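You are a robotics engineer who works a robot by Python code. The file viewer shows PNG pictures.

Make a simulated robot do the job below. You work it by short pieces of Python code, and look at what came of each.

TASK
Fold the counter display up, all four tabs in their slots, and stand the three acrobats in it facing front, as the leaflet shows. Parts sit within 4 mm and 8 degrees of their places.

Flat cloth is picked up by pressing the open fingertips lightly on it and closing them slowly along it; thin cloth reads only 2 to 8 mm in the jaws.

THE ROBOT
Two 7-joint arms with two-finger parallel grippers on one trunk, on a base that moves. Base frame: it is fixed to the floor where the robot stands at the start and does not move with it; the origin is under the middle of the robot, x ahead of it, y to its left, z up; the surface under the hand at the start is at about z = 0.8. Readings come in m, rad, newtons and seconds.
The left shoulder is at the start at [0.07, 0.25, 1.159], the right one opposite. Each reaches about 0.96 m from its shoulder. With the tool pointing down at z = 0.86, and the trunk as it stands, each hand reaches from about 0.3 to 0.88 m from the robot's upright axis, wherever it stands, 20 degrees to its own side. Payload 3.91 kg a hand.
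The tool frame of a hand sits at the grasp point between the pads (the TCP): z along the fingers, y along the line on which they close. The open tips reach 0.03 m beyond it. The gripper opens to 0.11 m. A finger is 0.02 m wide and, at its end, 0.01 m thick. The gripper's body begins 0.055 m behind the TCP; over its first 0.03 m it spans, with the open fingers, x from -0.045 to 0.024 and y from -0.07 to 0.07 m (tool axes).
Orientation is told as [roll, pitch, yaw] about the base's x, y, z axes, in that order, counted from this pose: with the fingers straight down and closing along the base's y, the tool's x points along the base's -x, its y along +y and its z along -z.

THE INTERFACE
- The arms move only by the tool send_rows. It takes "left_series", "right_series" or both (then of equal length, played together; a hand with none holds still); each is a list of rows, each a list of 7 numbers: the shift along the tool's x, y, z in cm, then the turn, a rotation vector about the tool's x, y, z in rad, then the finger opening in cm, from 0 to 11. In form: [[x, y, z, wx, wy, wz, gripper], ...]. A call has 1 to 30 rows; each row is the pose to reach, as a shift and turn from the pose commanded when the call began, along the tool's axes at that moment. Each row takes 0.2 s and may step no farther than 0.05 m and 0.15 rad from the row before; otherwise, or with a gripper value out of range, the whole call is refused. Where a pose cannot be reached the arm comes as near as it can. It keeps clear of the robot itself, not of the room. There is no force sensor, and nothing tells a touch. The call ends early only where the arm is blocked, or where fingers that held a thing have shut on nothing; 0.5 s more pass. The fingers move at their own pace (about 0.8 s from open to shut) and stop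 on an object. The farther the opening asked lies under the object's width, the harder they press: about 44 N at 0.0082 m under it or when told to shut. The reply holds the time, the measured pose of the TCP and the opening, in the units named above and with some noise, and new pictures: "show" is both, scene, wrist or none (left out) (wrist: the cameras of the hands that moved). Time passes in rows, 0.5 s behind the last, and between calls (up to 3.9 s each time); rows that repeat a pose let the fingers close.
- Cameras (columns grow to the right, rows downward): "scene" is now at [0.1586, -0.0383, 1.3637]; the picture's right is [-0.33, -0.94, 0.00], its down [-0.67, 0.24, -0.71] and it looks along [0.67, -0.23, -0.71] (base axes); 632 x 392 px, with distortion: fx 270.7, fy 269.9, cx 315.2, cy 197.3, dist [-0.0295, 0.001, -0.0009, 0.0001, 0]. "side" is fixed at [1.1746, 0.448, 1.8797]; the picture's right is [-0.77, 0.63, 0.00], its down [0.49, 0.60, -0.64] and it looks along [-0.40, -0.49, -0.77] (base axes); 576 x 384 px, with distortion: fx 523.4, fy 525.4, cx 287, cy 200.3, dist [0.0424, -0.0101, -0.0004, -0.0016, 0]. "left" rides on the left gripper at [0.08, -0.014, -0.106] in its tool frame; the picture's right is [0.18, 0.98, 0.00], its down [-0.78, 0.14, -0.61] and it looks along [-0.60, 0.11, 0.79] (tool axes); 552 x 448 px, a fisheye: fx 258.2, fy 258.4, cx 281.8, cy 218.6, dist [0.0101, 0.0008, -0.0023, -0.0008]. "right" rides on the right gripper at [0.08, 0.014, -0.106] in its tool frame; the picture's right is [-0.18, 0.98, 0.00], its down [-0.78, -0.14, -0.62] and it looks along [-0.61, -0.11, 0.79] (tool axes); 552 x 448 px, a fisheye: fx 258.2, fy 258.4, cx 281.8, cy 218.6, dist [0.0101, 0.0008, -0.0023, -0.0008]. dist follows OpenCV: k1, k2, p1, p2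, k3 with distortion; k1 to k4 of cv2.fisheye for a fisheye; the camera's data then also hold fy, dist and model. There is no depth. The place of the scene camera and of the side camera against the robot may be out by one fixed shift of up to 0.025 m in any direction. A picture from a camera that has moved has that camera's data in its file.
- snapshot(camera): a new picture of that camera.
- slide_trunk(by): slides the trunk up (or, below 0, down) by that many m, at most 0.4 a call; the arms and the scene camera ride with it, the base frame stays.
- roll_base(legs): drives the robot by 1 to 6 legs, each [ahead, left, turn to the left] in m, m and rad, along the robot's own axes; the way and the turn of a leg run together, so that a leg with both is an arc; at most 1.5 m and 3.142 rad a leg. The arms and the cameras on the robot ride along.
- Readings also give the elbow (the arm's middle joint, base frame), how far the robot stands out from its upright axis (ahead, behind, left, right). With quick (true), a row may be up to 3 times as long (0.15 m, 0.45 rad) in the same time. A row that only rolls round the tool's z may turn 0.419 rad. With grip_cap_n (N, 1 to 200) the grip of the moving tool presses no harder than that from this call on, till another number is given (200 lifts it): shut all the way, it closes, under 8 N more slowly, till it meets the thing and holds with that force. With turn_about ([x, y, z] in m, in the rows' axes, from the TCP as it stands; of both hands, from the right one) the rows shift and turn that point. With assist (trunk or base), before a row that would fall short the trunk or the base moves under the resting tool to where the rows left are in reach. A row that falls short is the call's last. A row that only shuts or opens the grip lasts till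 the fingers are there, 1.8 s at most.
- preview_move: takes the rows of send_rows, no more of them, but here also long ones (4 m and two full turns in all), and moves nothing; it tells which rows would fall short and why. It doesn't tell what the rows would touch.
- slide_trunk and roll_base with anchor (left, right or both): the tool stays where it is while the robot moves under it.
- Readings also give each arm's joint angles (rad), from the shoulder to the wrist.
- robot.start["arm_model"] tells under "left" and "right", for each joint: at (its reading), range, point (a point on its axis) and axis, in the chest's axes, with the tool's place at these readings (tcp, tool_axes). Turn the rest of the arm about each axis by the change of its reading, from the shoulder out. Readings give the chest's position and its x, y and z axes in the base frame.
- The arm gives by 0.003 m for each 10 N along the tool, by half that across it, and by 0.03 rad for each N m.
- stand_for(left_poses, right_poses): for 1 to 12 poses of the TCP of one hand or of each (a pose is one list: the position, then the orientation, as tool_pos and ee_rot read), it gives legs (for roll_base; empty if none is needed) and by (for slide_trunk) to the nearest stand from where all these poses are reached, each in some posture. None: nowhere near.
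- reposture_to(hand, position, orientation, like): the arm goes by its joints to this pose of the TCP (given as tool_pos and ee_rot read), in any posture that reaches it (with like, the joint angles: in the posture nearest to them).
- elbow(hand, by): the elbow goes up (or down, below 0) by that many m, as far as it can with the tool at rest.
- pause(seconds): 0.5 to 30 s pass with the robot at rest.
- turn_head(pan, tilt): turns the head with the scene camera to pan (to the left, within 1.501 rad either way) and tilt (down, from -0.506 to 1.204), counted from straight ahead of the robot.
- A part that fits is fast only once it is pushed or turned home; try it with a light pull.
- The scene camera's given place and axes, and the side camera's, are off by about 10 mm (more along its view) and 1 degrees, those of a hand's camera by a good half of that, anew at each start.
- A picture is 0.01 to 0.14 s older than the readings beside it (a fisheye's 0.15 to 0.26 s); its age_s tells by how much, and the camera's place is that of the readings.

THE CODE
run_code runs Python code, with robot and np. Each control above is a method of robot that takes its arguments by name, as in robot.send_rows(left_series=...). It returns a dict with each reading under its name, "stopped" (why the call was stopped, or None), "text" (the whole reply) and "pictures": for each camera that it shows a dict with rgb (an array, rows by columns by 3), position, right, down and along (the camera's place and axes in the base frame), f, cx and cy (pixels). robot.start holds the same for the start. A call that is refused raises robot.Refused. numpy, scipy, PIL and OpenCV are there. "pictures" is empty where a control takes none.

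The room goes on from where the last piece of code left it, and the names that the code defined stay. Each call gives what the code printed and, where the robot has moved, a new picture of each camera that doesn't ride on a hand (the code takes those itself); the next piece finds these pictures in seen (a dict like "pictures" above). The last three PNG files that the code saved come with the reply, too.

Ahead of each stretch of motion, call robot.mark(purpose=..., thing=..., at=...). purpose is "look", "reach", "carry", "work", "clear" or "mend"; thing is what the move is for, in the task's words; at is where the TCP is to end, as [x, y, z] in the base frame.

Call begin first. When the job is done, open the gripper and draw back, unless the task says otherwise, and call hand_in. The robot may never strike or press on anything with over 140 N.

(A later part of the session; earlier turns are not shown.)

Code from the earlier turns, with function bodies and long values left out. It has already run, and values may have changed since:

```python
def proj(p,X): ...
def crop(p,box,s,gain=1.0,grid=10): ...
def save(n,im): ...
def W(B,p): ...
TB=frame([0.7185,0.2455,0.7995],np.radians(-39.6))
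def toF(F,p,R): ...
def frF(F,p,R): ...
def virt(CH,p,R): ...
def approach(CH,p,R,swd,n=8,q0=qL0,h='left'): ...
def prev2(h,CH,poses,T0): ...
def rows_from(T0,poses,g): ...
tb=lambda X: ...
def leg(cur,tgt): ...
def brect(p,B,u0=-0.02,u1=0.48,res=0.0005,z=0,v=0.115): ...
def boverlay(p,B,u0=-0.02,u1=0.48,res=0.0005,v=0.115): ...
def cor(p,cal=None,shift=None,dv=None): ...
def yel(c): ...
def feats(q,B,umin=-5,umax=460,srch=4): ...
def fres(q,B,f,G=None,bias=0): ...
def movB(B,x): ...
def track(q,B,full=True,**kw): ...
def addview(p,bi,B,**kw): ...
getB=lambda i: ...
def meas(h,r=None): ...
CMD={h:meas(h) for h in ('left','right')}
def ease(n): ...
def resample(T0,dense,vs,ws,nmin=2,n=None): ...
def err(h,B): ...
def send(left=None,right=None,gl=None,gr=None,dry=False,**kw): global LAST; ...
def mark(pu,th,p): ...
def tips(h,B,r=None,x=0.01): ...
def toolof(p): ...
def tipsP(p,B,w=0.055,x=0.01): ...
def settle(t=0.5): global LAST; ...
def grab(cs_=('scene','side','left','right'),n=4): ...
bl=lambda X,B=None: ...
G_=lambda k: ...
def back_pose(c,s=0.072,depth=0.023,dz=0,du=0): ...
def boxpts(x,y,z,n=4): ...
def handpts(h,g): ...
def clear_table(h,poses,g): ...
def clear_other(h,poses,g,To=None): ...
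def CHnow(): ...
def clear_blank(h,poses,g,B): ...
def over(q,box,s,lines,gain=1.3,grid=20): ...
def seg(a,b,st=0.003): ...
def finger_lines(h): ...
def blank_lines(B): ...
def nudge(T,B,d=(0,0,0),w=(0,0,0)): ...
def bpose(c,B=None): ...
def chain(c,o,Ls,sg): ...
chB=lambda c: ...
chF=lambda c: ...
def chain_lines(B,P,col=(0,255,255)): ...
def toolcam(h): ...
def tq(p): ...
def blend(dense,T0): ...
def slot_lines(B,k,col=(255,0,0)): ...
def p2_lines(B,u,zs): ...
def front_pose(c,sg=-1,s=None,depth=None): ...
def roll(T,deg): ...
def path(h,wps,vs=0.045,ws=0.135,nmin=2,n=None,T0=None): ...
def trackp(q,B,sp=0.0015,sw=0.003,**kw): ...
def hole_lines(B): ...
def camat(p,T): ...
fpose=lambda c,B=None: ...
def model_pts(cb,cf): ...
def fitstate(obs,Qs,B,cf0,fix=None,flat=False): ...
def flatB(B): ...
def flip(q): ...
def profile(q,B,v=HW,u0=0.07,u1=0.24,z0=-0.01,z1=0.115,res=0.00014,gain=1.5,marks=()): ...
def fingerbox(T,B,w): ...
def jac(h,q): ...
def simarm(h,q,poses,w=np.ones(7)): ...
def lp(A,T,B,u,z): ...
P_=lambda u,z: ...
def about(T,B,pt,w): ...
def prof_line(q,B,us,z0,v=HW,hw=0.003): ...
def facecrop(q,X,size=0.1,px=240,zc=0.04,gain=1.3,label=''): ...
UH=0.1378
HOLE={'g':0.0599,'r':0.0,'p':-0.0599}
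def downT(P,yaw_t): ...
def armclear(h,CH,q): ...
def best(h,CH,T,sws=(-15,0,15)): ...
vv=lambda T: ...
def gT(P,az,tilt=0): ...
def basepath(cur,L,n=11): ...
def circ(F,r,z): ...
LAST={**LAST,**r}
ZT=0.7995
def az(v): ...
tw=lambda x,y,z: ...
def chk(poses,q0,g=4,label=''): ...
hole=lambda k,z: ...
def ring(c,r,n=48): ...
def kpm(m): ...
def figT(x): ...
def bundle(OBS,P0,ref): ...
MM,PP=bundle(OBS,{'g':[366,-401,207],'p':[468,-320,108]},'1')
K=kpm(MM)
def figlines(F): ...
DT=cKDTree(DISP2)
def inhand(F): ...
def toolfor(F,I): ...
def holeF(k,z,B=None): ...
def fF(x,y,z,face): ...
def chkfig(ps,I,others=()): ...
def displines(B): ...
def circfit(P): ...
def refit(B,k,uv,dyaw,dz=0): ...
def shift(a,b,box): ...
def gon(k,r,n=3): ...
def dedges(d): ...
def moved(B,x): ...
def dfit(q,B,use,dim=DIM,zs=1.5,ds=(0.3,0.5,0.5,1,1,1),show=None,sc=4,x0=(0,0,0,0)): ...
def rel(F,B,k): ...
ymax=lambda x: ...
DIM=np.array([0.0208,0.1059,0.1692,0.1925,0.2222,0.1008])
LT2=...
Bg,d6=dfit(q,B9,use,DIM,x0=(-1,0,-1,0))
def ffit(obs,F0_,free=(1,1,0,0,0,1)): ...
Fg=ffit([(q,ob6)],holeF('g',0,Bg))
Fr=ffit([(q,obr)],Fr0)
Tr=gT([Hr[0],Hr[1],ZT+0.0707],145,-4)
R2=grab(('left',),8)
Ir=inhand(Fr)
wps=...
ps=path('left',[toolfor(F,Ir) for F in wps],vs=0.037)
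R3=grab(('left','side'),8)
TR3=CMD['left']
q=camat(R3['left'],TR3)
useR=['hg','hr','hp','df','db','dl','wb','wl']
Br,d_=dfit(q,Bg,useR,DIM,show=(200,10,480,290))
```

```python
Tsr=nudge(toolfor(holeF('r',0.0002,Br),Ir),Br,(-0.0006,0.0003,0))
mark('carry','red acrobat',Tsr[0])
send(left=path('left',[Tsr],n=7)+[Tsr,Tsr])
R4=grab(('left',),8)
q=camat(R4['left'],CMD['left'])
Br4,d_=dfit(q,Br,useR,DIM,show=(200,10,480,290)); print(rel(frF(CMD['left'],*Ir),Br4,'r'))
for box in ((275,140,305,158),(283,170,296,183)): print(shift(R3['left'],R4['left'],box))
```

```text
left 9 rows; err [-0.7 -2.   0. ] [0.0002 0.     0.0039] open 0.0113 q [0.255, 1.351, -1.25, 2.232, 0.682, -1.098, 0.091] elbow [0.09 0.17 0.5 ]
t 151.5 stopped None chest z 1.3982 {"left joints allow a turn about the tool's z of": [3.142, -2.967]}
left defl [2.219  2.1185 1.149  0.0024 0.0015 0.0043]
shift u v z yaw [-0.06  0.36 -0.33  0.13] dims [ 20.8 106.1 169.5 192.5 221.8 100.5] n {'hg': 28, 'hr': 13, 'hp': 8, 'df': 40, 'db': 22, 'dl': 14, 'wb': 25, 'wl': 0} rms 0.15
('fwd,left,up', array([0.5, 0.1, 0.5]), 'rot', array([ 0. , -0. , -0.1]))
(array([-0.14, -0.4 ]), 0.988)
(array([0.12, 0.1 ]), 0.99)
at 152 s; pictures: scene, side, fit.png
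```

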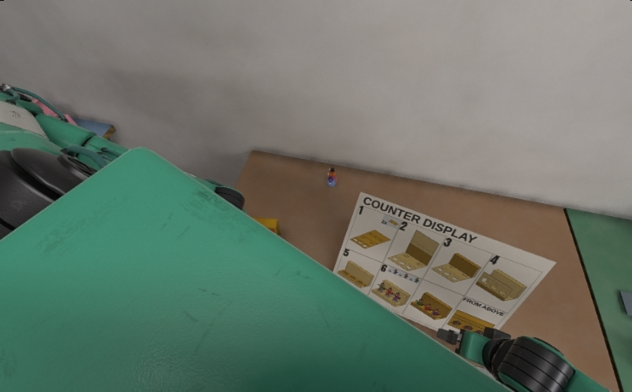

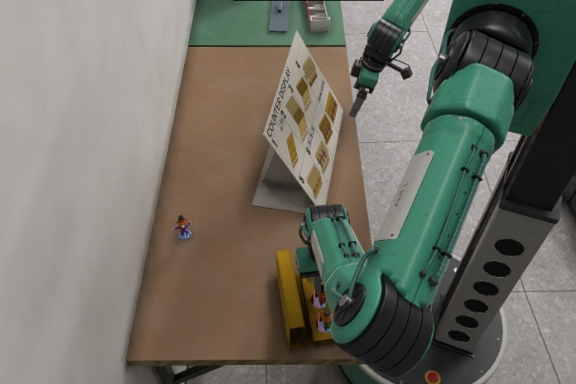

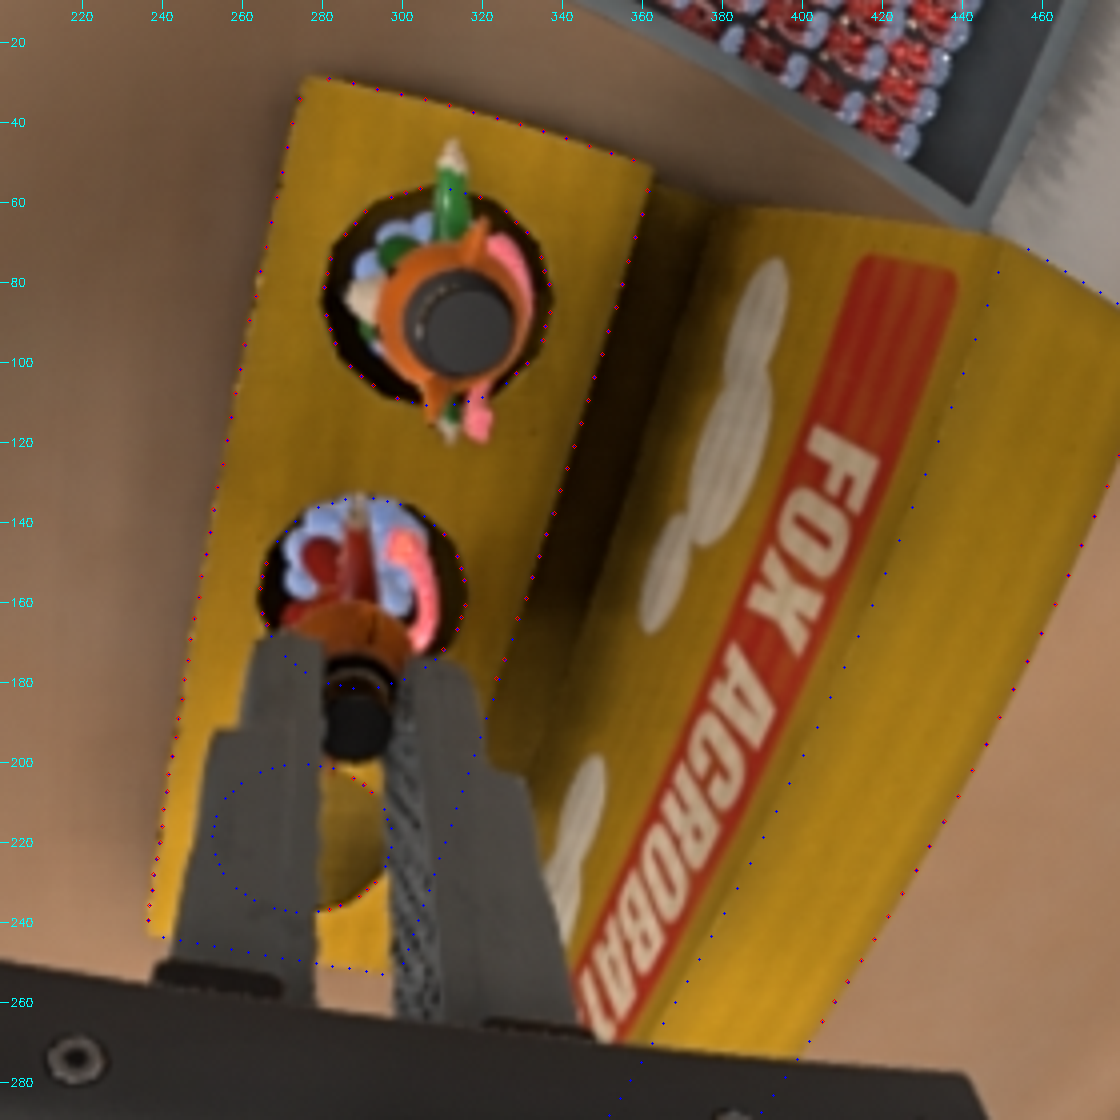

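```python
mark('clear','red acrobat',Tsr[0])
send(left=[Tsr],gl=[3.2])
R5=grab(('left',),8); TR5=CMD['left']
q=camat(R5['left'],TR5)
Br5,d_=dfit(q,Br,useR,DIM)
save('z.png',over(q,np.array([245,120,330,212]),10,figlines(holeF('r',0,Br5)),gain=1.8,grid=5))
save('z2.png',over(q,np.array([270,35,355,127]),10,figlines(holeF('g',0,Br5)),gain=1.8,grid=5))
# plan the purple pick
tipr=W(Tsr,[0,0,0.03]); cazr=az(Tsr[1][:,0]); Hp=W(figT(PP['p']),K['hat']); print(tb(Hp),cazr)
for caz,tl in ((112,0),(150,0),(170,0),(180,0),(180,8),(180,12),(170,10),(200,10),(20,-10)):
    T1=gT([Hp[0],Hp[1],ZT+0.1],caz,tl); T2=gT([Hp[0],Hp[1],ZT+0.071],caz,tl)
    wp=[nudge(Tsr,TB,(0,0,0.035)),nudge(Tsr,TB,(0.01,-0.005,0.065)),gT(tw(0.22,-0.17,0.15),cazr+(caz-cazr)*0.25),gT(tw(0.39,-0.275,0.14),cazr+(caz-cazr)*0.8,tl*0.7),T1]
    q1=chk(path('left',wp+[T2]),LAST['left_joint angles'],4,label='%d %d'%(caz,tl))
    I_=toF(T2,*figT(PP['p']))
    w2=[fF(0.465,-0.32,0.025,113),fF(0.39,-0.30,0.055,130),fF(0.27,-0.283,0.06,155),fF(0.18,-0.268,0.058,174),holeF('p',0.034,Br5)]
    chk(path('left',[toolfor(F,I_) for F in w2],T0=T2),q1,1.2,label='    place')
```

```text
left 1 rows; err [-0.6 -1.2 -1.5] [-0.0009  0.002   0.001 ] open 0.0321 q [0.255, 1.349, -1.25, 2.229, 0.684, -1.096, 0.091] elbow [0.1  0.17 0.5 ]
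t 152.1 stopped None chest z 1.3982 {"left joints allow a turn about the tool's z of": [3.142, -2.967]}
left defl [0.745  1.7512 0.085  0.0009 0.0031 0.0005]
shift u v z yaw [0.01 0.66 0.23 0.06] dims [ 20.9 106.  169.4 192.5 221.9 100.5] n {'hg': 28, 'hr': 14, 'hp': 25, 'df': 23, 'db': 27, 'dl': 14, 'wb': 25, 'wl': 0} rms 0.16
[ 0.469  -0.319   0.0781] 100.60227718139436
112 0 15 rows margin 0.16 leaflet 0.110 display 0.018 wall 0.009 arm-leaflet 0.207 elbow Xmax 0.23 wrist Xmax 0.47 q [ 0.8   0.66 -1.07  1.25  1.02 -1.37 -0.31] elb [ 0.23 -0.05  0.38]
    place 15 rows margin 0.22 leaflet 0.051 display 0.039 wall 0.011 arm-leaflet 0.156 elbow Xmax 0.23 wrist Xmax 0.47 q [ 0.07  1.23 -0.9   2.3   0.74 -1.27  1.57] elb [0.08 0.16 0.45]
150 0 16 rows margin 0.17 leaflet 0.108 display 0.018 wall 0.023 arm-leaflet 0.207 elbow Xmax 0.23 wrist Xmax 0.47 q [ 0.77  0.64 -1.02  1.25  0.98 -1.39  0.34] elb [ 0.22 -0.05  0.37]
    place 15 rows margin 0.22 leaflet 0.052 display 0.035 wall 0.024 arm-leaflet 0.156 elbow Xmax 0.22 wrist Xmax 0.47 q [-0.03  1.2  -0.79  2.3   0.73 -1.3   2.2 ] elb [0.06 0.16 0.44]
170 0 17 rows margin 0.17 leaflet 0.109 display 0.018 wall 0.026 arm-leaflet 0.207 elbow Xmax 0.22 wrist Xmax 0.47 q [ 0.75  0.63 -0.99  1.25  0.96 -1.4   0.68] elb [ 0.22 -0.06  0.36]
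    place 15 rows margin 0.22 leaflet 0.056 display 0.034 wall 0.027 arm-leaflet 0.156 elbow Xmax 0.22 wrist Xmax 0.47 q [-0.08  1.18 -0.72  2.3   0.72 -1.32  2.53] elb [0.05 0.16 0.43]
180 0 18 rows margin 0.17 leaflet 0.107 display 0.018 wall 0.029 arm-leaflet 0.207 elbow Xmax 0.22 wrist Xmax 0.47 q [ 0.75  0.63 -0.97  1.25  0.95 -1.41  0.85] elb [ 0.22 -0.06  0.36]
    place 15 rows margin 0.22 leaflet 0.040 display 0.034 wall 0.030 arm-leaflet 0.156 elbow Xmax 0.22 wrist Xmax 0.47 q [-0.1   1.17 -0.69  2.3   0.72 -1.33  2.69] elb [0.05 0.16 0.43]
180 8 18 rows margin 0.17 leaflet 0.097 display 0.018 wall 0.041 arm-leaflet 0.195 elbow Xmax 0.21 wrist Xmax 0.44 q [ 0.69  0.67 -0.97  1.36  0.82 -1.34  0.94] elb [ 0.2  -0.04  0.36]
    place 15 rows margin 0.21 leaflet 0.032 display 0.034 wall 0.043 arm-leaflet 0.138 elbow Xmax 0.21 wrist Xmax 0.44 q [-0.08  1.06 -0.69  2.3   0.61 -1.56  2.7 ] elb [0.04 0.14 0.39]
180 12 18 rows margin 0.17 leaflet 0.089 display 0.018 wall 0.048 arm-leaflet 0.183 elbow Xmax 0.20 wrist Xmax 0.42 q [ 0.67  0.68 -0.97  1.41  0.75 -1.3   0.99] elb [ 0.2  -0.03  0.35]
    place 15 rows margin 0.15 leaflet 0.028 display 0.035 wall 0.049 arm-leaflet 0.128 elbow Xmax 0.20 wrist Xmax 0.42 q [-0.08  0.99 -0.69  2.29  0.55 -1.68  2.68] elb [0.04 0.13 0.37]
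170 10 17 rows margin 0.17 leaflet 0.107 display 0.018 wall 0.041 arm-leaflet 0.193 elbow Xmax 0.21 wrist Xmax 0.43 q [ 0.68  0.69 -0.98  1.39  0.82 -1.29  0.79] elb [ 0.2  -0.03  0.36]
    place 15 rows margin 0.20 leaflet 0.042 display 0.034 wall 0.043 arm-leaflet 0.137 elbow Xmax 0.20 wrist Xmax 0.43 q [-0.06  1.05 -0.74  2.31  0.55 -1.59  2.55] elb [0.05 0.14 0.39]
200 10 21 rows margin 0.17 leaflet 0.077 display 0.018 wall 0.038 arm-leaflet 0.183 elbow Xmax 0.21 wrist Xmax 0.43 q [ 0.68  0.64 -0.95  1.37  0.74 -1.39  1.31] elb [ 0.2  -0.05  0.35]
    place 15 rows margin 0.04 leaflet 0.004 display 0.036 wall 0.040 arm-leaflet 0.127 elbow Xmax 0.20 wrist Xmax 0.43 q [-0.12  0.97 -0.6   2.27  0.63 -1.68  2.96] elb [0.03 0.13 0.36]
20 -10 18 rows margin 0.17 leaflet 0.109 display 0.018 wall 0.006 arm-leaflet 0.185 elbow Xmax 0.24 wrist Xmax 0.43 q [ 0.85  0.71 -1.25  1.37  0.9  -1.27 -1.72] elb [ 0.23 -0.04  0.39]
    place 15 rows margin 0.24 leaflet 0.046 display 0.036 wall 0.008 arm-leaflet 0.127 elbow Xmax 0.23 wrist Xmax 0.43 q [ 0.3   1.15 -1.11  2.27  0.74 -1.5   0.04] elb [0.11 0.13 0.43]
at 152 s; pictures: scene, side, z.png, z2.png
```

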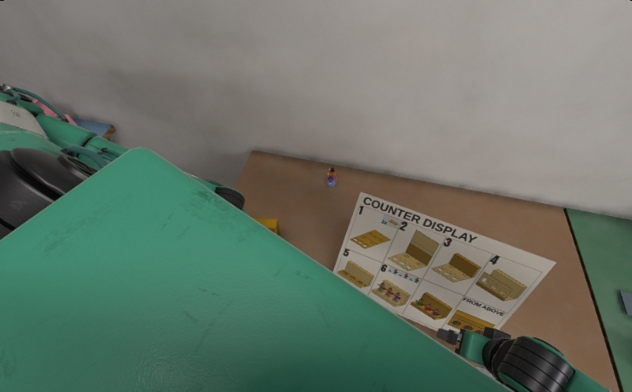

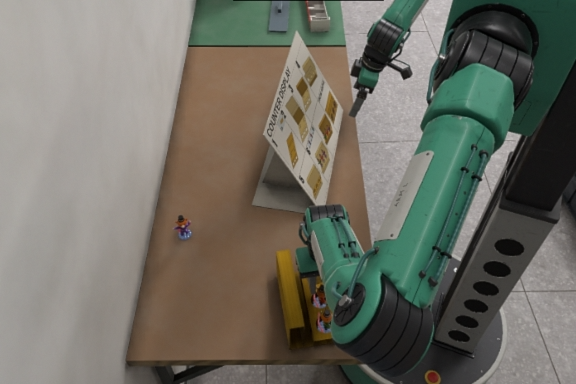

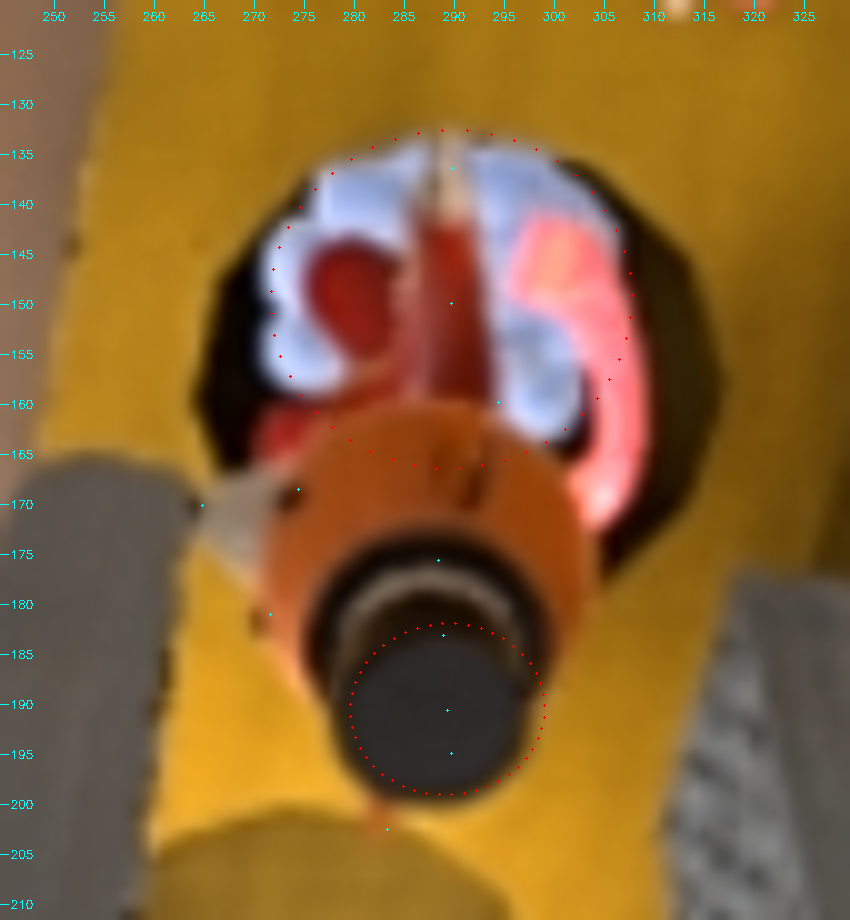

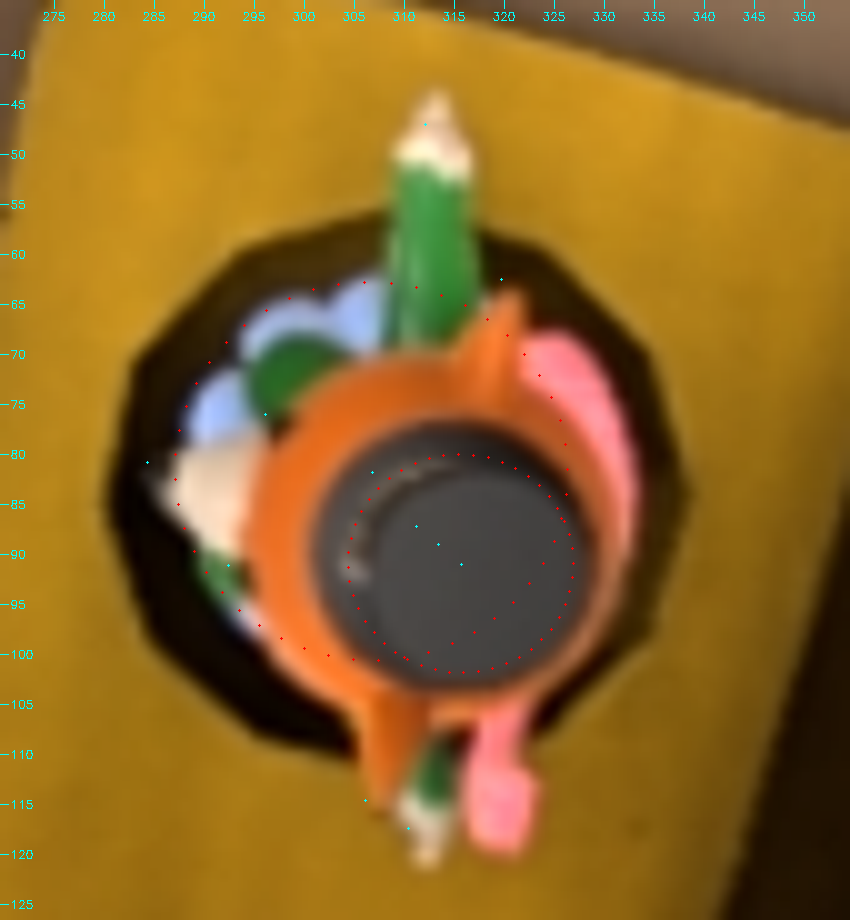

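```python
Frd=ffit([(q,dict(hat=(287.8,191.7),nose=(263.9,170.2),reye=(273.7,169.3),leye=(270.4,181.9),rh=(289.3,137.3),lear=(282.2,202.8),brim=(287.5,183.9),head=(287.7,176.2)))],holeF('r',0,Br5)); print(rel(Frd,Br5,'r'))
caz,tl=174,8
T1=gT([Hp[0],Hp[1],ZT+0.1],caz,tl)
wp=[nudge(Tsr,TB,(0,0,0.035)),nudge(Tsr,TB,(0.01,-0.005,0.065)),gT(tw(0.22,-0.17,0.15),cazr+(caz-cazr)*0.25),gT(tw(0.39,-0.275,0.14),cazr+(caz-cazr)*0.8,tl*0.7),T1]
ps=path('left',wp,vs=0.04); chk(ps,LAST['left_joint angles'],4)
print([int(DT.query(W(T,handpts('left',3.2)))[0].min()*1000) for T in ps]); print([bl(W(T,[0,0,.03]),Br5).round().tolist() for T in ps[:6]])
mark('reach','purple acrobat',gT([Hp[0],Hp[1],ZT+0.071],caz,tl)[0])
send(left=ps,gl=list(np.interp(np.arange(len(ps)),[0,8,9,30],[3.2,3.2,4,4])))
settle()
P1=grab(('left','scene','side'),8); TP1=CMD['left']
q=camat(P1['left'],TP1)
save('l.png',crop(q,(0,0,552,448),2,1.2,50))
save('z.png',over(q,np.array([245,90,335,190]),10,figlines(figT(PP['p'])),gain=1.5,grid=5))
```

```text
d [ 0.54  0.8  -0.93] sd [0.11 0.13 0.51] {'hat': [0.3, -0.2], 'nose': [-0.1, 0.4], 'reye': [-0.2, -0.1], 'leye': [0.1, -0.3], 'rh': [0.0, 0.0], 'lear': [-0.3, 0.4], 'brim': [0.2, 0.0], 'head': [-0.4, 0.2]}
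('fwd,left,up', array([0.5, 0.8, 0. ]), 'rot', array([ 0. ,  0. , -0.9]))
 17 rows margin 0.17 leaflet 0.104 display 0.018 wall 0.039 arm-leaflet 0.200 elbow Xmax 0.21 wrist Xmax 0.44 q [ 0.72  0.7  -0.96  1.43  0.86 -1.37  0.85] elb [ 0.21 -0.03  0.37]
[21, 27, 31, 38, 42, 45, 46, 45, 58, 88, 122, 154, 162, 165, 171, 176, 181]
[[135.0, -0.0, 81.0], [135.0, -0.0, 98.0], [137.0, -2.0, 121.0], [148.0, -10.0, 138.0], [169.0, -26.0, 144.0], [196.0, -47.0, 147.0]]
left 17 rows; err [-0.8 -1.2 -0.4] [ 0.004  -0.0004  0.0004] open 0.0406 q [0.723, 0.719, -0.981, 1.449, 0.871, -1.368, 0.869] elbow [ 0.21 -0.03  0.38]
t 156.5 stopped None chest z 1.398 {"left joints allow a turn about the tool's z of": [4.014, -3.142]}
 settled left [-1.  -1.2 -0.4] [ 0.004  -0.0004  0.0004] 0.0406
 settled right [-0.  -2.8  0.1] [0. 0. 0.] 0.11
left defl [-1.1254 -0.51    0.0841  0.0008 -0.0006  0.002 ]
at 157 s; pictures: scene, side, l.png, z.png
```

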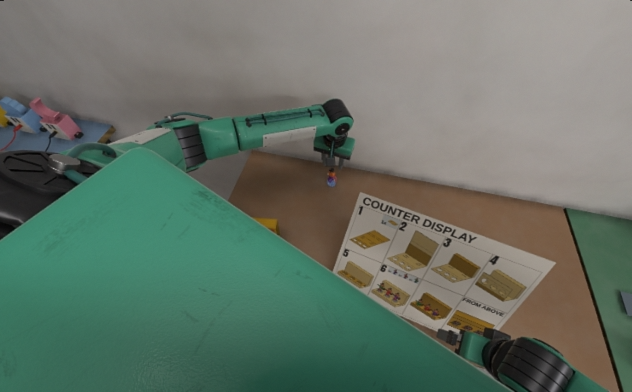

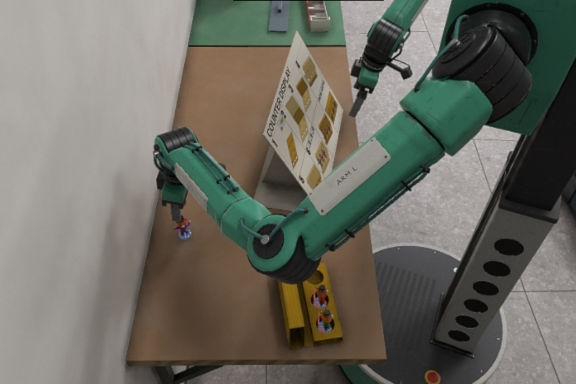

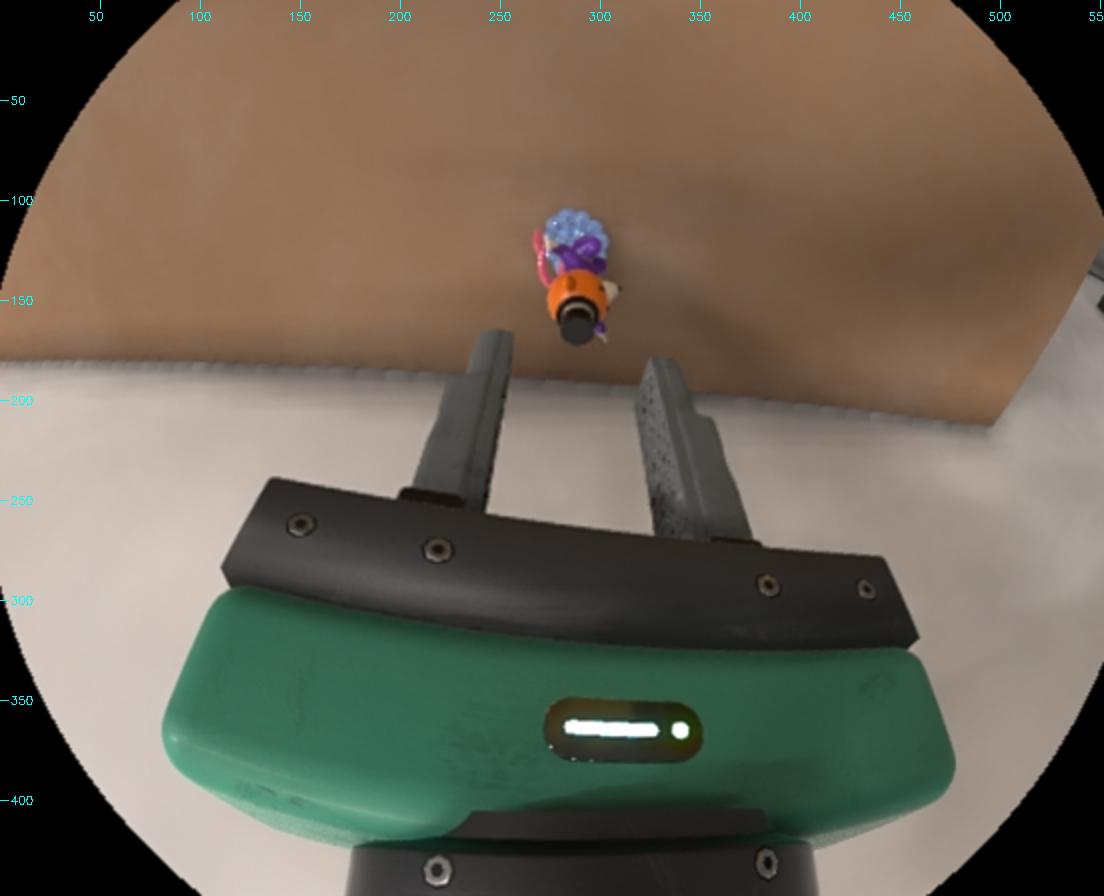

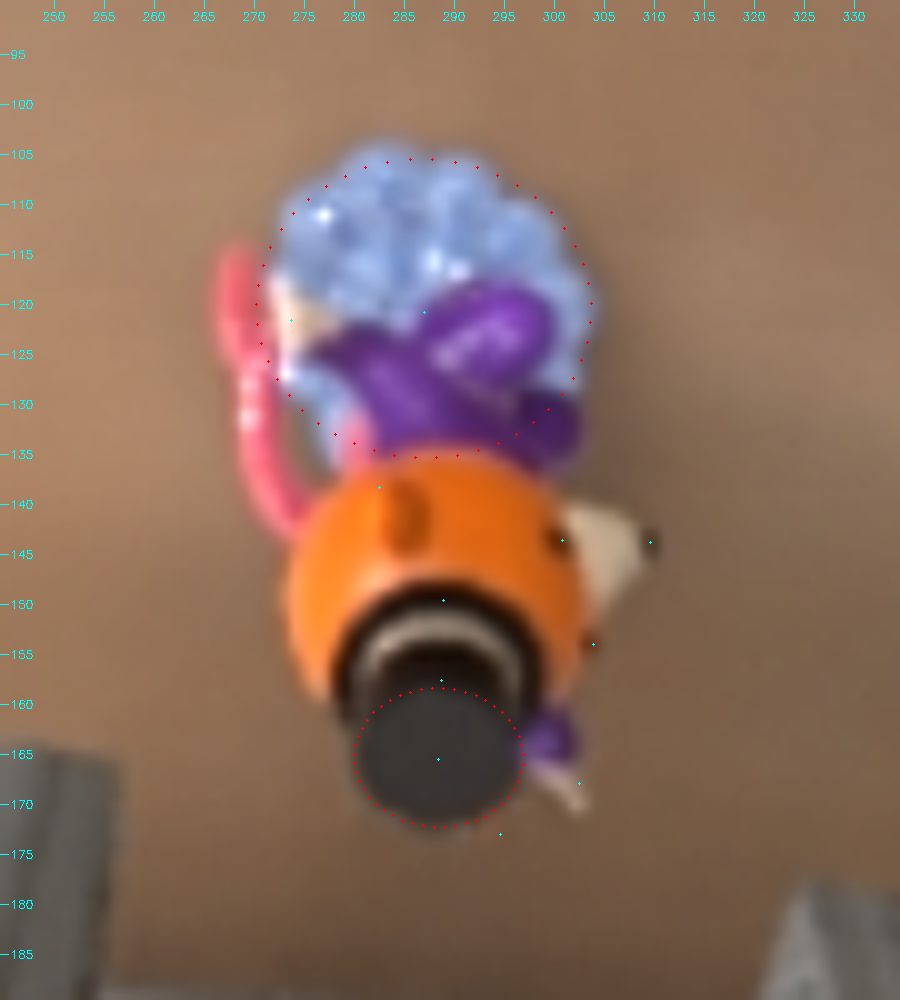

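```python
Fp=ffit([(q,dict(hat=(288.4,165.5),nose=(309.5,144),leye=(300.6,143.6),reye=(303.8,154),rh=(301.5,168.5),lh=(274,121.5),brim=(288.5,157.3),head=(288.4,149.3),base=(287.2,120.3)))],figT(PP['p']))
Hp=W(Fp,K['hat']); Tp=gT([Hp[0],Hp[1],ZT+0.071],174,8)
mark('reach','purple acrobat',Tp[0])
send(left=path('left',[Tp],n=4)+[Tp,Tp],gl=[3.6,3.0,2.4,2.4,2.4,0],grip_cap_n=15)
P2=grab(('left',),8)
q=camat(P2['left'],CMD['left'])
save('z.png',over(q,np.array([245,105,335,205]),10,figlines(Fp),gain=1.5,grid=5))
Ip=inhand(Fp)
w2=[fF(0.464,-0.32,0.025,113),fF(0.39,-0.295,0.055,125),fF(0.28,-0.277,0.06,142),fF(0.185,-0.265,0.058,160),fF(0.148,-0.225,0.05,177),holeF('p',0.034,Br5)]
ps=path('left',[toolfor(F,Ip) for F in w2],vs=0.035,ws=0.12)
chk(ps,LAST['left_joint angles'],1.2); chkfig(ps,Ip,[Frd])
print([int(LT2.query(W(T,handpts('left',1.2)))[0].min()*1000) for T in ps])
send(left=ps,dry=True)
```

```text
d [-0.1   0.2  -1.42] sd [0.11 0.15 0.58] {'hat': [-0.2, -0.2], 'nose': [0.0, 0.0], 'leye': [0.2, 0.1], 'reye': [-0.2, 0.1], 'rh': [0.1, -0.5], 'lh': [0.0, -0.4], 'brim': [-0.1, 0.1], 'head': [0.2, 0.1], 'base': [-0.5, 0.3]}
left 6 rows; err [-0.6  0.4 -0.3] [ 0.004  -0.0003  0.0034] open 0.0112 q [0.696, 0.693, -0.99, 1.393, 0.843, -1.316, 0.855] elbow [ 0.21 -0.03  0.36]
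t 159.5 stopped None chest z 1.398 {"left joints allow a turn about the tool's z of": [4.014, -3.142]}
left defl [-0.3248  0.8675  0.7144  0.0002  0.0002  0.0032]
 19 rows margin 0.19 leaflet 0.052 display 0.034 wall 0.040 arm-leaflet 0.149 elbow Xmax 0.21 wrist Xmax 0.44 q [-0.04  1.09 -0.75  2.31  0.61 -1.53  2.65] elb [0.05 0.14 0.4 ]
fig-display [232, 228, 215, 194, 169, 141, 113, 84, 59, 41, 32, 27, 25, 27, 24, 21, 17, 13, 11]
fig-leaflet [194, 191, 182, 168, 153, 138, 123, 111, 106, 109, 100, 100, 108, 121, 135, 149, 162, 173, 180]
hand-leaflet [102, 98, 88, 78, 70, 65, 60, 59, 52, 53, 55, 65, 79, 95, 112, 125, 125, 126, 127]
other 0.016381285932531933 0.04982889466263438
[105, 99, 88, 78, 70, 65, 60, 59, 52, 53, 55, 65, 79, 95, 112, 125, 125, 126, 127]
every row is in reach
at 160 s; pictures: scene, side, z.png
```

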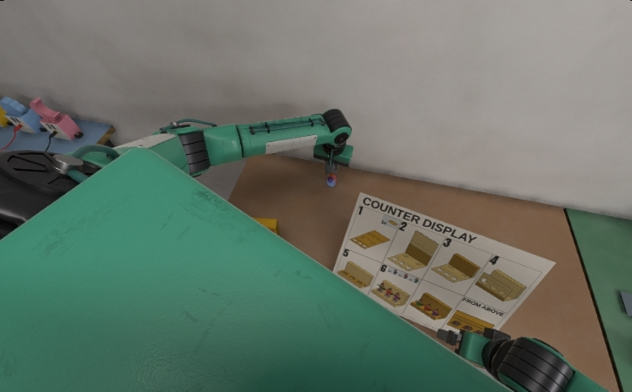

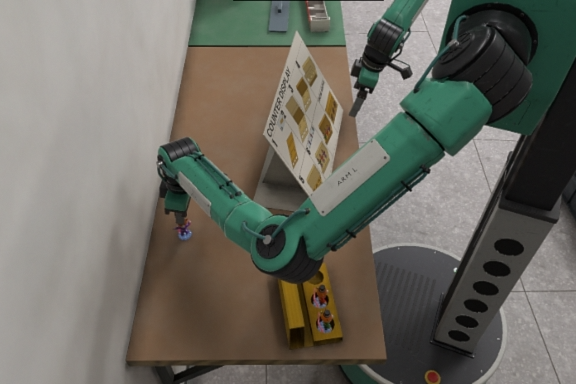

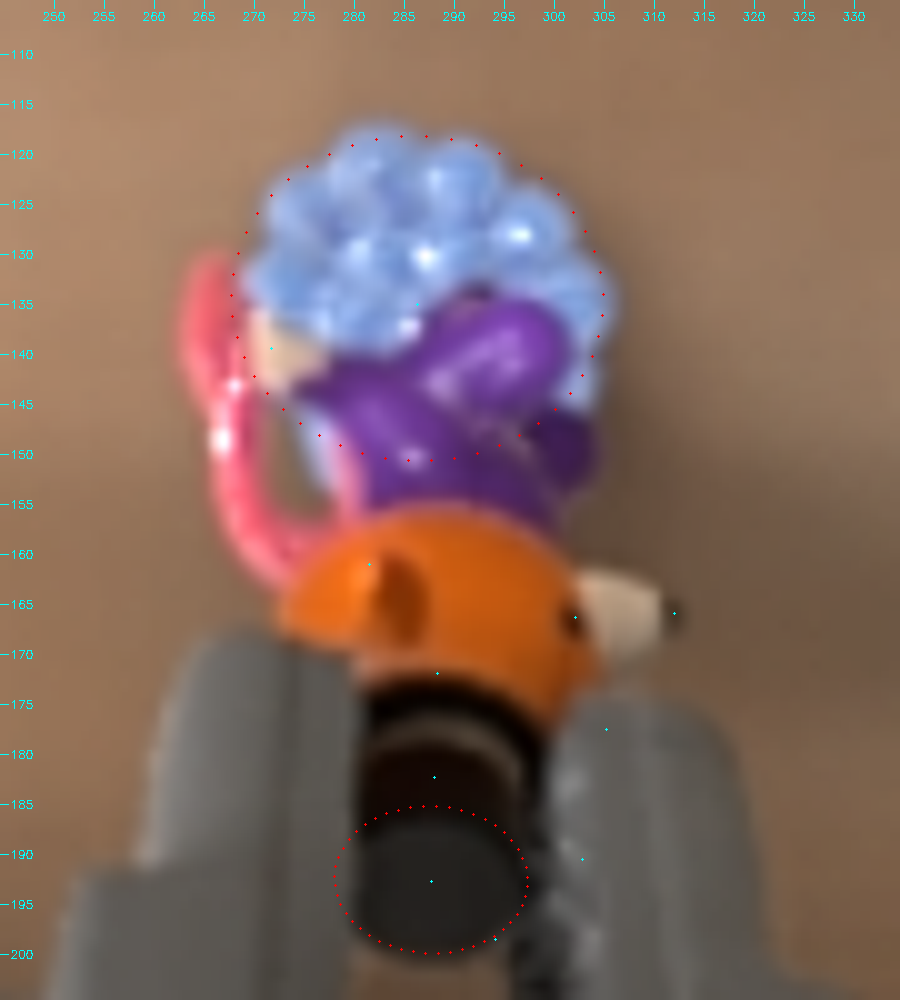

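```python
mark('carry','purple acrobat',toolfor(holeF('p',0,Br5),Ip)[0])
send(left=ps)
settle()
P3=grab(('left','side'),8); TP3=CMD['left']
q=camat(P3['left'],TP3)
useP=['hg','hr','hp','df','db','dr','wb','wr']
Bp,d_=dfit(q,Br5,useP,DIM,show=(120,40,420,290)); print(rel(frF(TP3,*Ip),Bp,'p'))
for box in ((275,125,303,155),(283,160,296,183)): print(shift(P2['left'],P3['left'],box))
save('z.png',over(q,np.array([240,85,340,210]),8,figlines(frF(TP3,*Ip)),gain=1.6,grid=10))
```

```text
left 19 rows; err [ 0.5  0.4 -1.1] [-0.0024  0.0011 -0.0044] open 0.0112 q [-0.038, 1.1, -0.766, 2.311, 0.606, -1.52, 2.658] elbow [0.05 0.14 0.41]
t 163.8 stopped None chest z 1.3976 {"left joints allow a turn about the tool's z of": [5.934, -1.571]}
 settled left [ 0.3  0.2 -1. ] [-0.0024  0.0011 -0.0044] 0.0112
 settled right [ 0.1 -2.5  0.2] [0. 0. 0.] 0.11
left defl [-0.0829  0.5354 -0.1233 -0.0049 -0.0018  0.0042]
shift u v z yaw [-1.63 -1.69 -1.09  0.42] dims [ 21.  105.7 169.5 192.5 222.2 100.7] n {'hg': 0, 'hr': 6, 'hp': 20, 'df': 40, 'db': 25, 'dr': 14, 'wb': 16, 'wr': 8} rms 0.15
('fwd,left,up', array([-1.2, -1.7, 35.1]), 'rot', array([ 0. ,  0. , -0.4]))
(array([ 0.12, -0.15]), 0.777)
(array([ 0.08, -0.23]), 0.938)
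at 164 s; pictures: scene, side, fit.png, z.png
```

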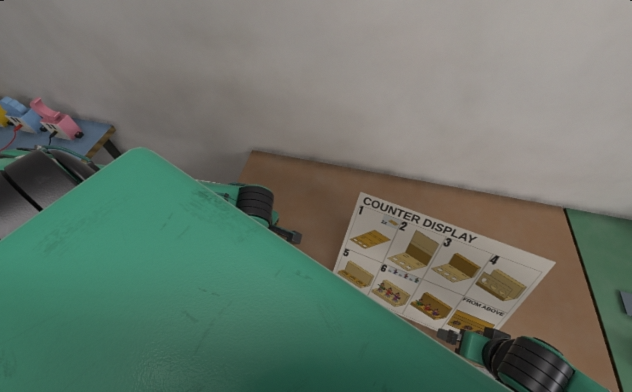

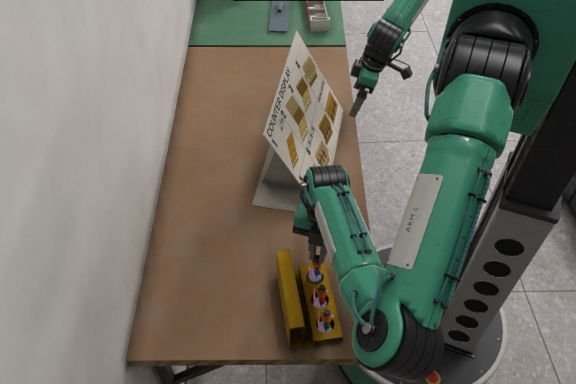

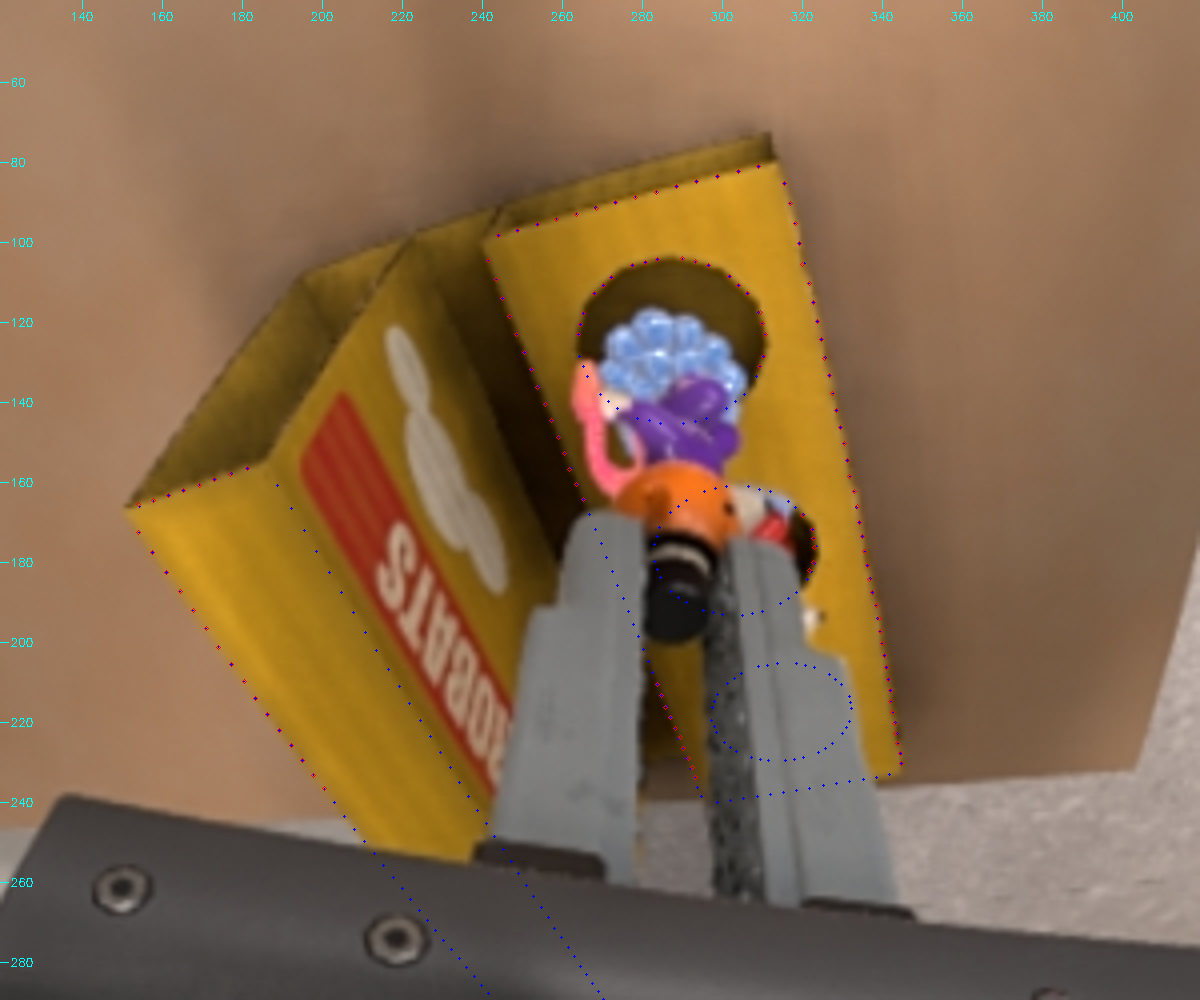

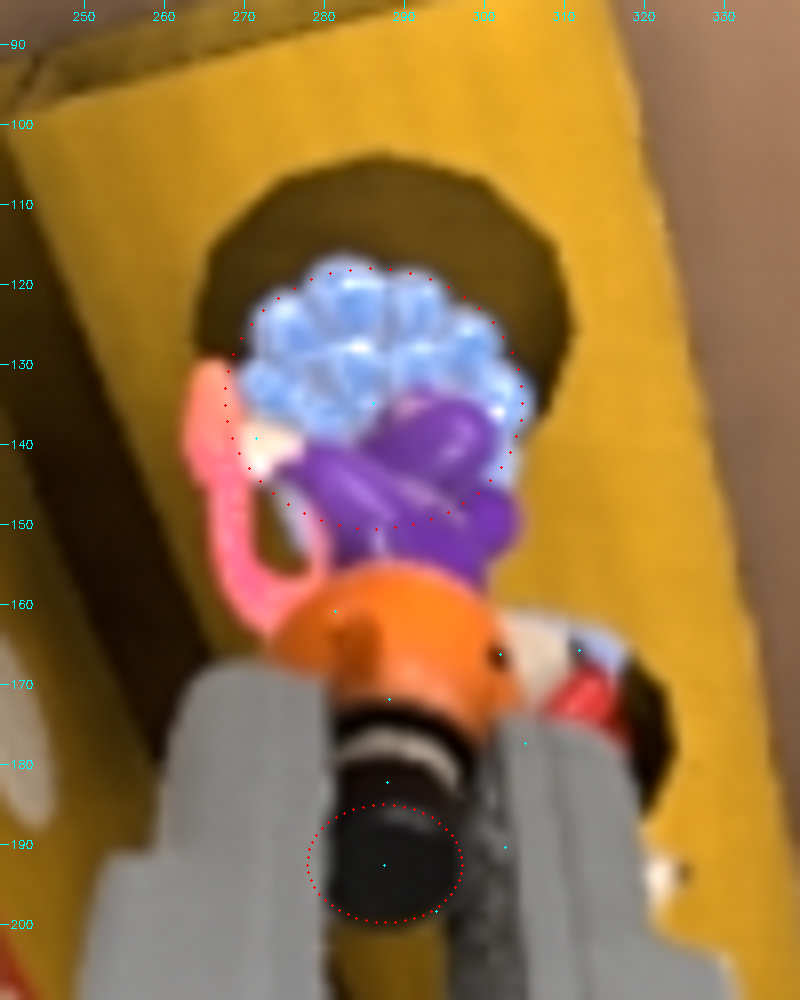

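```python
Tsp=toolfor(holeF('p',0.0005,Bp),Ip)
ps=path('left',[toolfor(holeF('p',0.028,Bp),Ip),Tsp],n=7)
print([bl(frF(T,*Ip)[0],Bp).round(1).tolist() for T in ps])
mark('carry','purple acrobat',Tsp[0])
send(left=ps+[Tsp,Tsp])
P4=grab(('left',),8)
q=camat(P4['left'],CMD['left'])
Bp4,d_=dfit(q,Bp,useP,DIM,show=(120,40,420,290)); print(rel(frF(CMD['left'],*Ip),Bp4,'p'))
for box in ((275,125,303,155),(283,160,296,183)): print(shift(P3['left'],P4['left'],box))
```

```text
[[138.4, -59.0, 32.6], [137.8, -59.9, 27.7], [137.8, -59.9, 21.4], [137.8, -59.9, 14.6], [137.8, -59.9, 8.2], [137.8, -59.9, 3.2], [137.8, -59.9, 0.5]]
left 9 rows; err [-0.8 -0.7 -1.1] [ 0.0003  0.0021 -0.0044] open 0.0112 q [-0.058, 1.047, -0.794, 2.231, 0.548, -1.477, 2.642] elbow [0.05 0.14 0.39]
t 166.2 stopped None chest z 1.3976 {"left joints allow a turn about the tool's z of": [6.109, -1.571]}
left defl [-1.5992 -0.2551  0.5331 -0.0009  0.0015  0.0016]
shift u v z yaw [ 0.72 -0.15 -0.14 -0.01] dims [ 20.9 105.6 169.5 192.5 222.  100.5] n {'hg': 1, 'hr': 0, 'hp': 12, 'df': 40, 'db': 13, 'dr': 14, 'wb': 6, 'wr': 8} rms 0.18
('fwd,left,up', array([ 0.7, -0.1,  0.6]), 'rot', array([-0., -0.,  0.]))
(array([ 0.09, -0.18]), 0.945)
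(array([0.01, 0.03]), 0.999)
at 166 s; pictures: scene, side, fit.png
```

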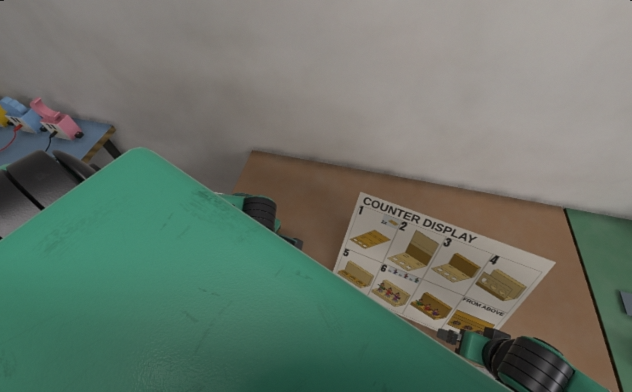

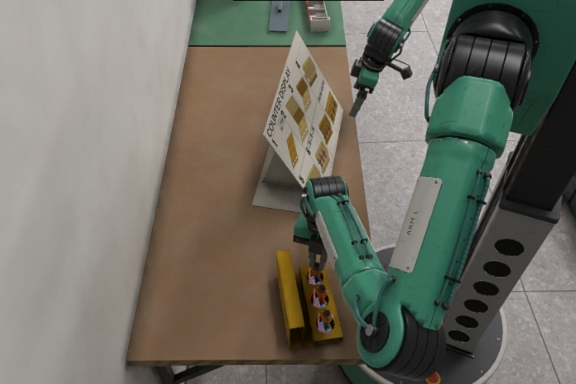

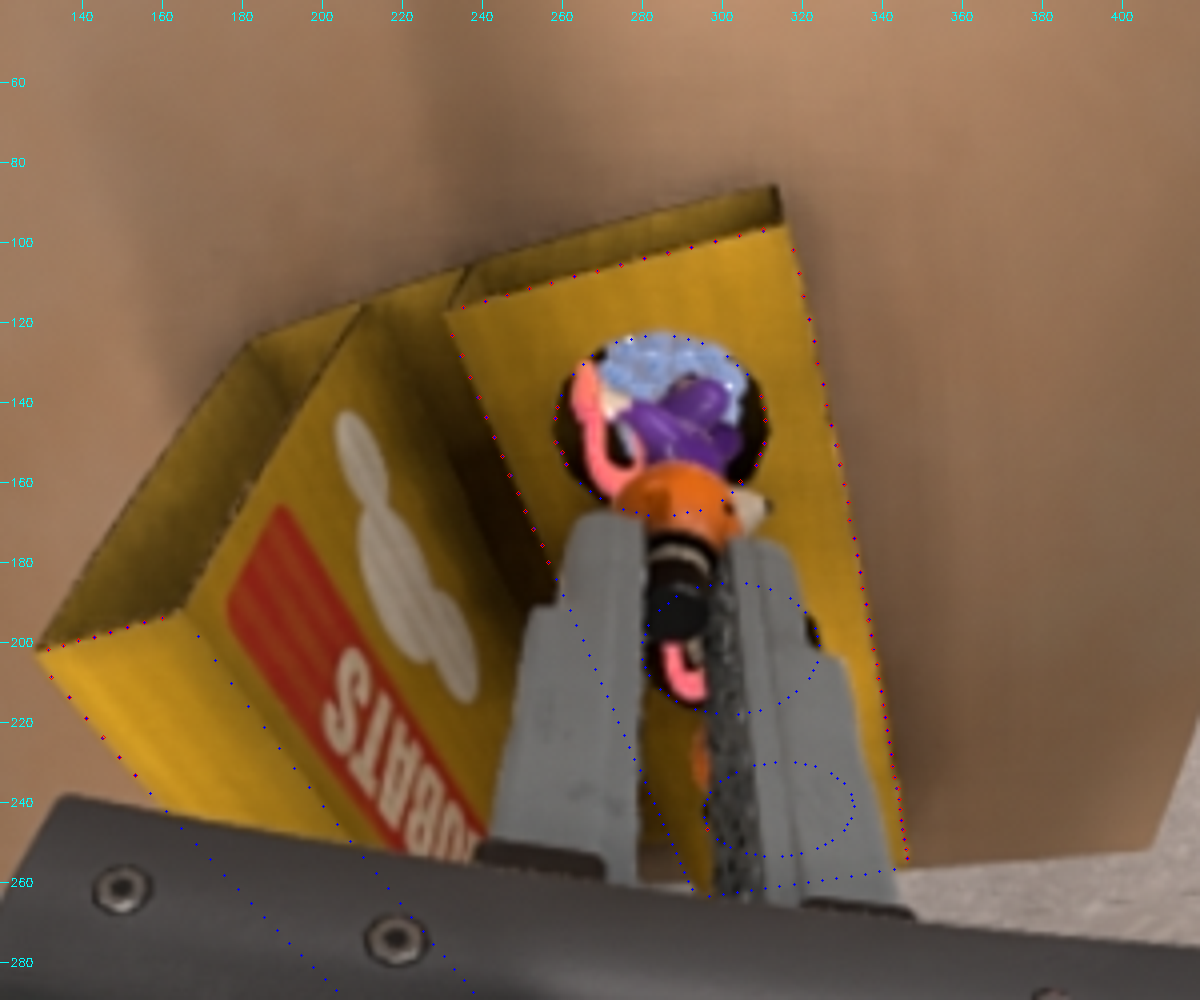

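```python
mark('clear','purple acrobat',Tsp[0])
send(left=[Tsp],gl=[3.2])
P5=grab(('left',),8); TP5=CMD['left']
q=camat(P5['left'],TP5)
Bp5,d_=dfit(q,Bp,useP,DIM)
save('z.png',over(q,np.array([245,112,330,210]),10,figlines(holeF('p',0,Bp5)),gain=1.6,grid=5))
for P,ca,tl in (((0.07,0.02,0.21),270,0),((0.06,0.0,0.21),255,0),((0.08,0.02,0.22),260,-5)):
    TE=gT(tw(*P),ca,tl)
    ps=path('left',[nudge(Tsp,TB,(0,0,0.035)),nudge(Tsp,TB,(0,0.012,0.065)),gT(tw(0.125,-0.09,0.175),(253+ca)/2,4),TE])
    chk(ps,LAST['left_joint angles'],3.2); c=camat(P5['left'],TE)
    print([proj(c,W(Bp5,[UH,HOLE[k],0.05])).round().tolist() for k in 'grp'],DT.query(W(TE,handpts('left',9)))[0].min()); send(left=ps,dry=True)
```

```text
left 1 rows; err [-0.5 -0.6 -0.9] [ 0.0003  0.0021 -0.0044] open 0.0323 q [-0.058, 1.047, -0.792, 2.231, 0.552, -1.477, 2.642] elbow [0.05 0.14 0.39]
t 167.1 stopped None chest z 1.3976 {"left joints allow a turn about the tool's z of": [6.109, -1.571]}
left defl [-1.5845 -0.3129  0.5574 -0.001   0.0004  0.0016]
shift u v z yaw [ 0.14 -0.16  0.72  0.01] dims [ 20.8 105.7 169.3 192.5 222.  100.5] n {'hg': 6, 'hr': 3, 'hp': 13, 'df': 16, 'db': 25, 'dr': 14, 'wb': 5, 'wr': 8} rms 0.22
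 9 rows margin -0.31 leaflet 0.119 display 0.023 wall 0.339 arm-leaflet 0.237 elbow Xmax 0.11 wrist Xmax 0.13 q [-0.15  2.1  -1.22  2.45  0.41 -0.38  3.31] elb [0.08 0.14 0.78]
[[249.0, 37.0], [249.0, -15.0], [251.0, -62.0]] 0.12172789971507095
every row is in reach
 9 rows margin -0.12 leaflet 0.119 display 0.023 wall 0.339 arm-leaflet 0.237 elbow Xmax 0.11 wrist Xmax 0.13 q [-0.18  2.07 -1.2   2.5   0.36 -0.46  3.12] elb [0.09 0.14 0.77]
[[222.0, 68.0], [207.0, 20.0], [192.0, -26.0]] 0.12279606926557265
every row is in reach
 9 rows margin -0.06 leaflet 0.119 display 0.023 wall 0.339 arm-leaflet 0.237 elbow Xmax 0.11 wrist Xmax 0.13 q [-0.17  2.16 -1.21  2.41  0.5  -0.2   3.06] elb [0.08 0.13 0.8 ]
[[244.0, 57.0], [235.0, 9.0], [227.0, -35.0]] 0.12662658657245127
every row is in reach
at 167 s; pictures: scene, side, z.png
```

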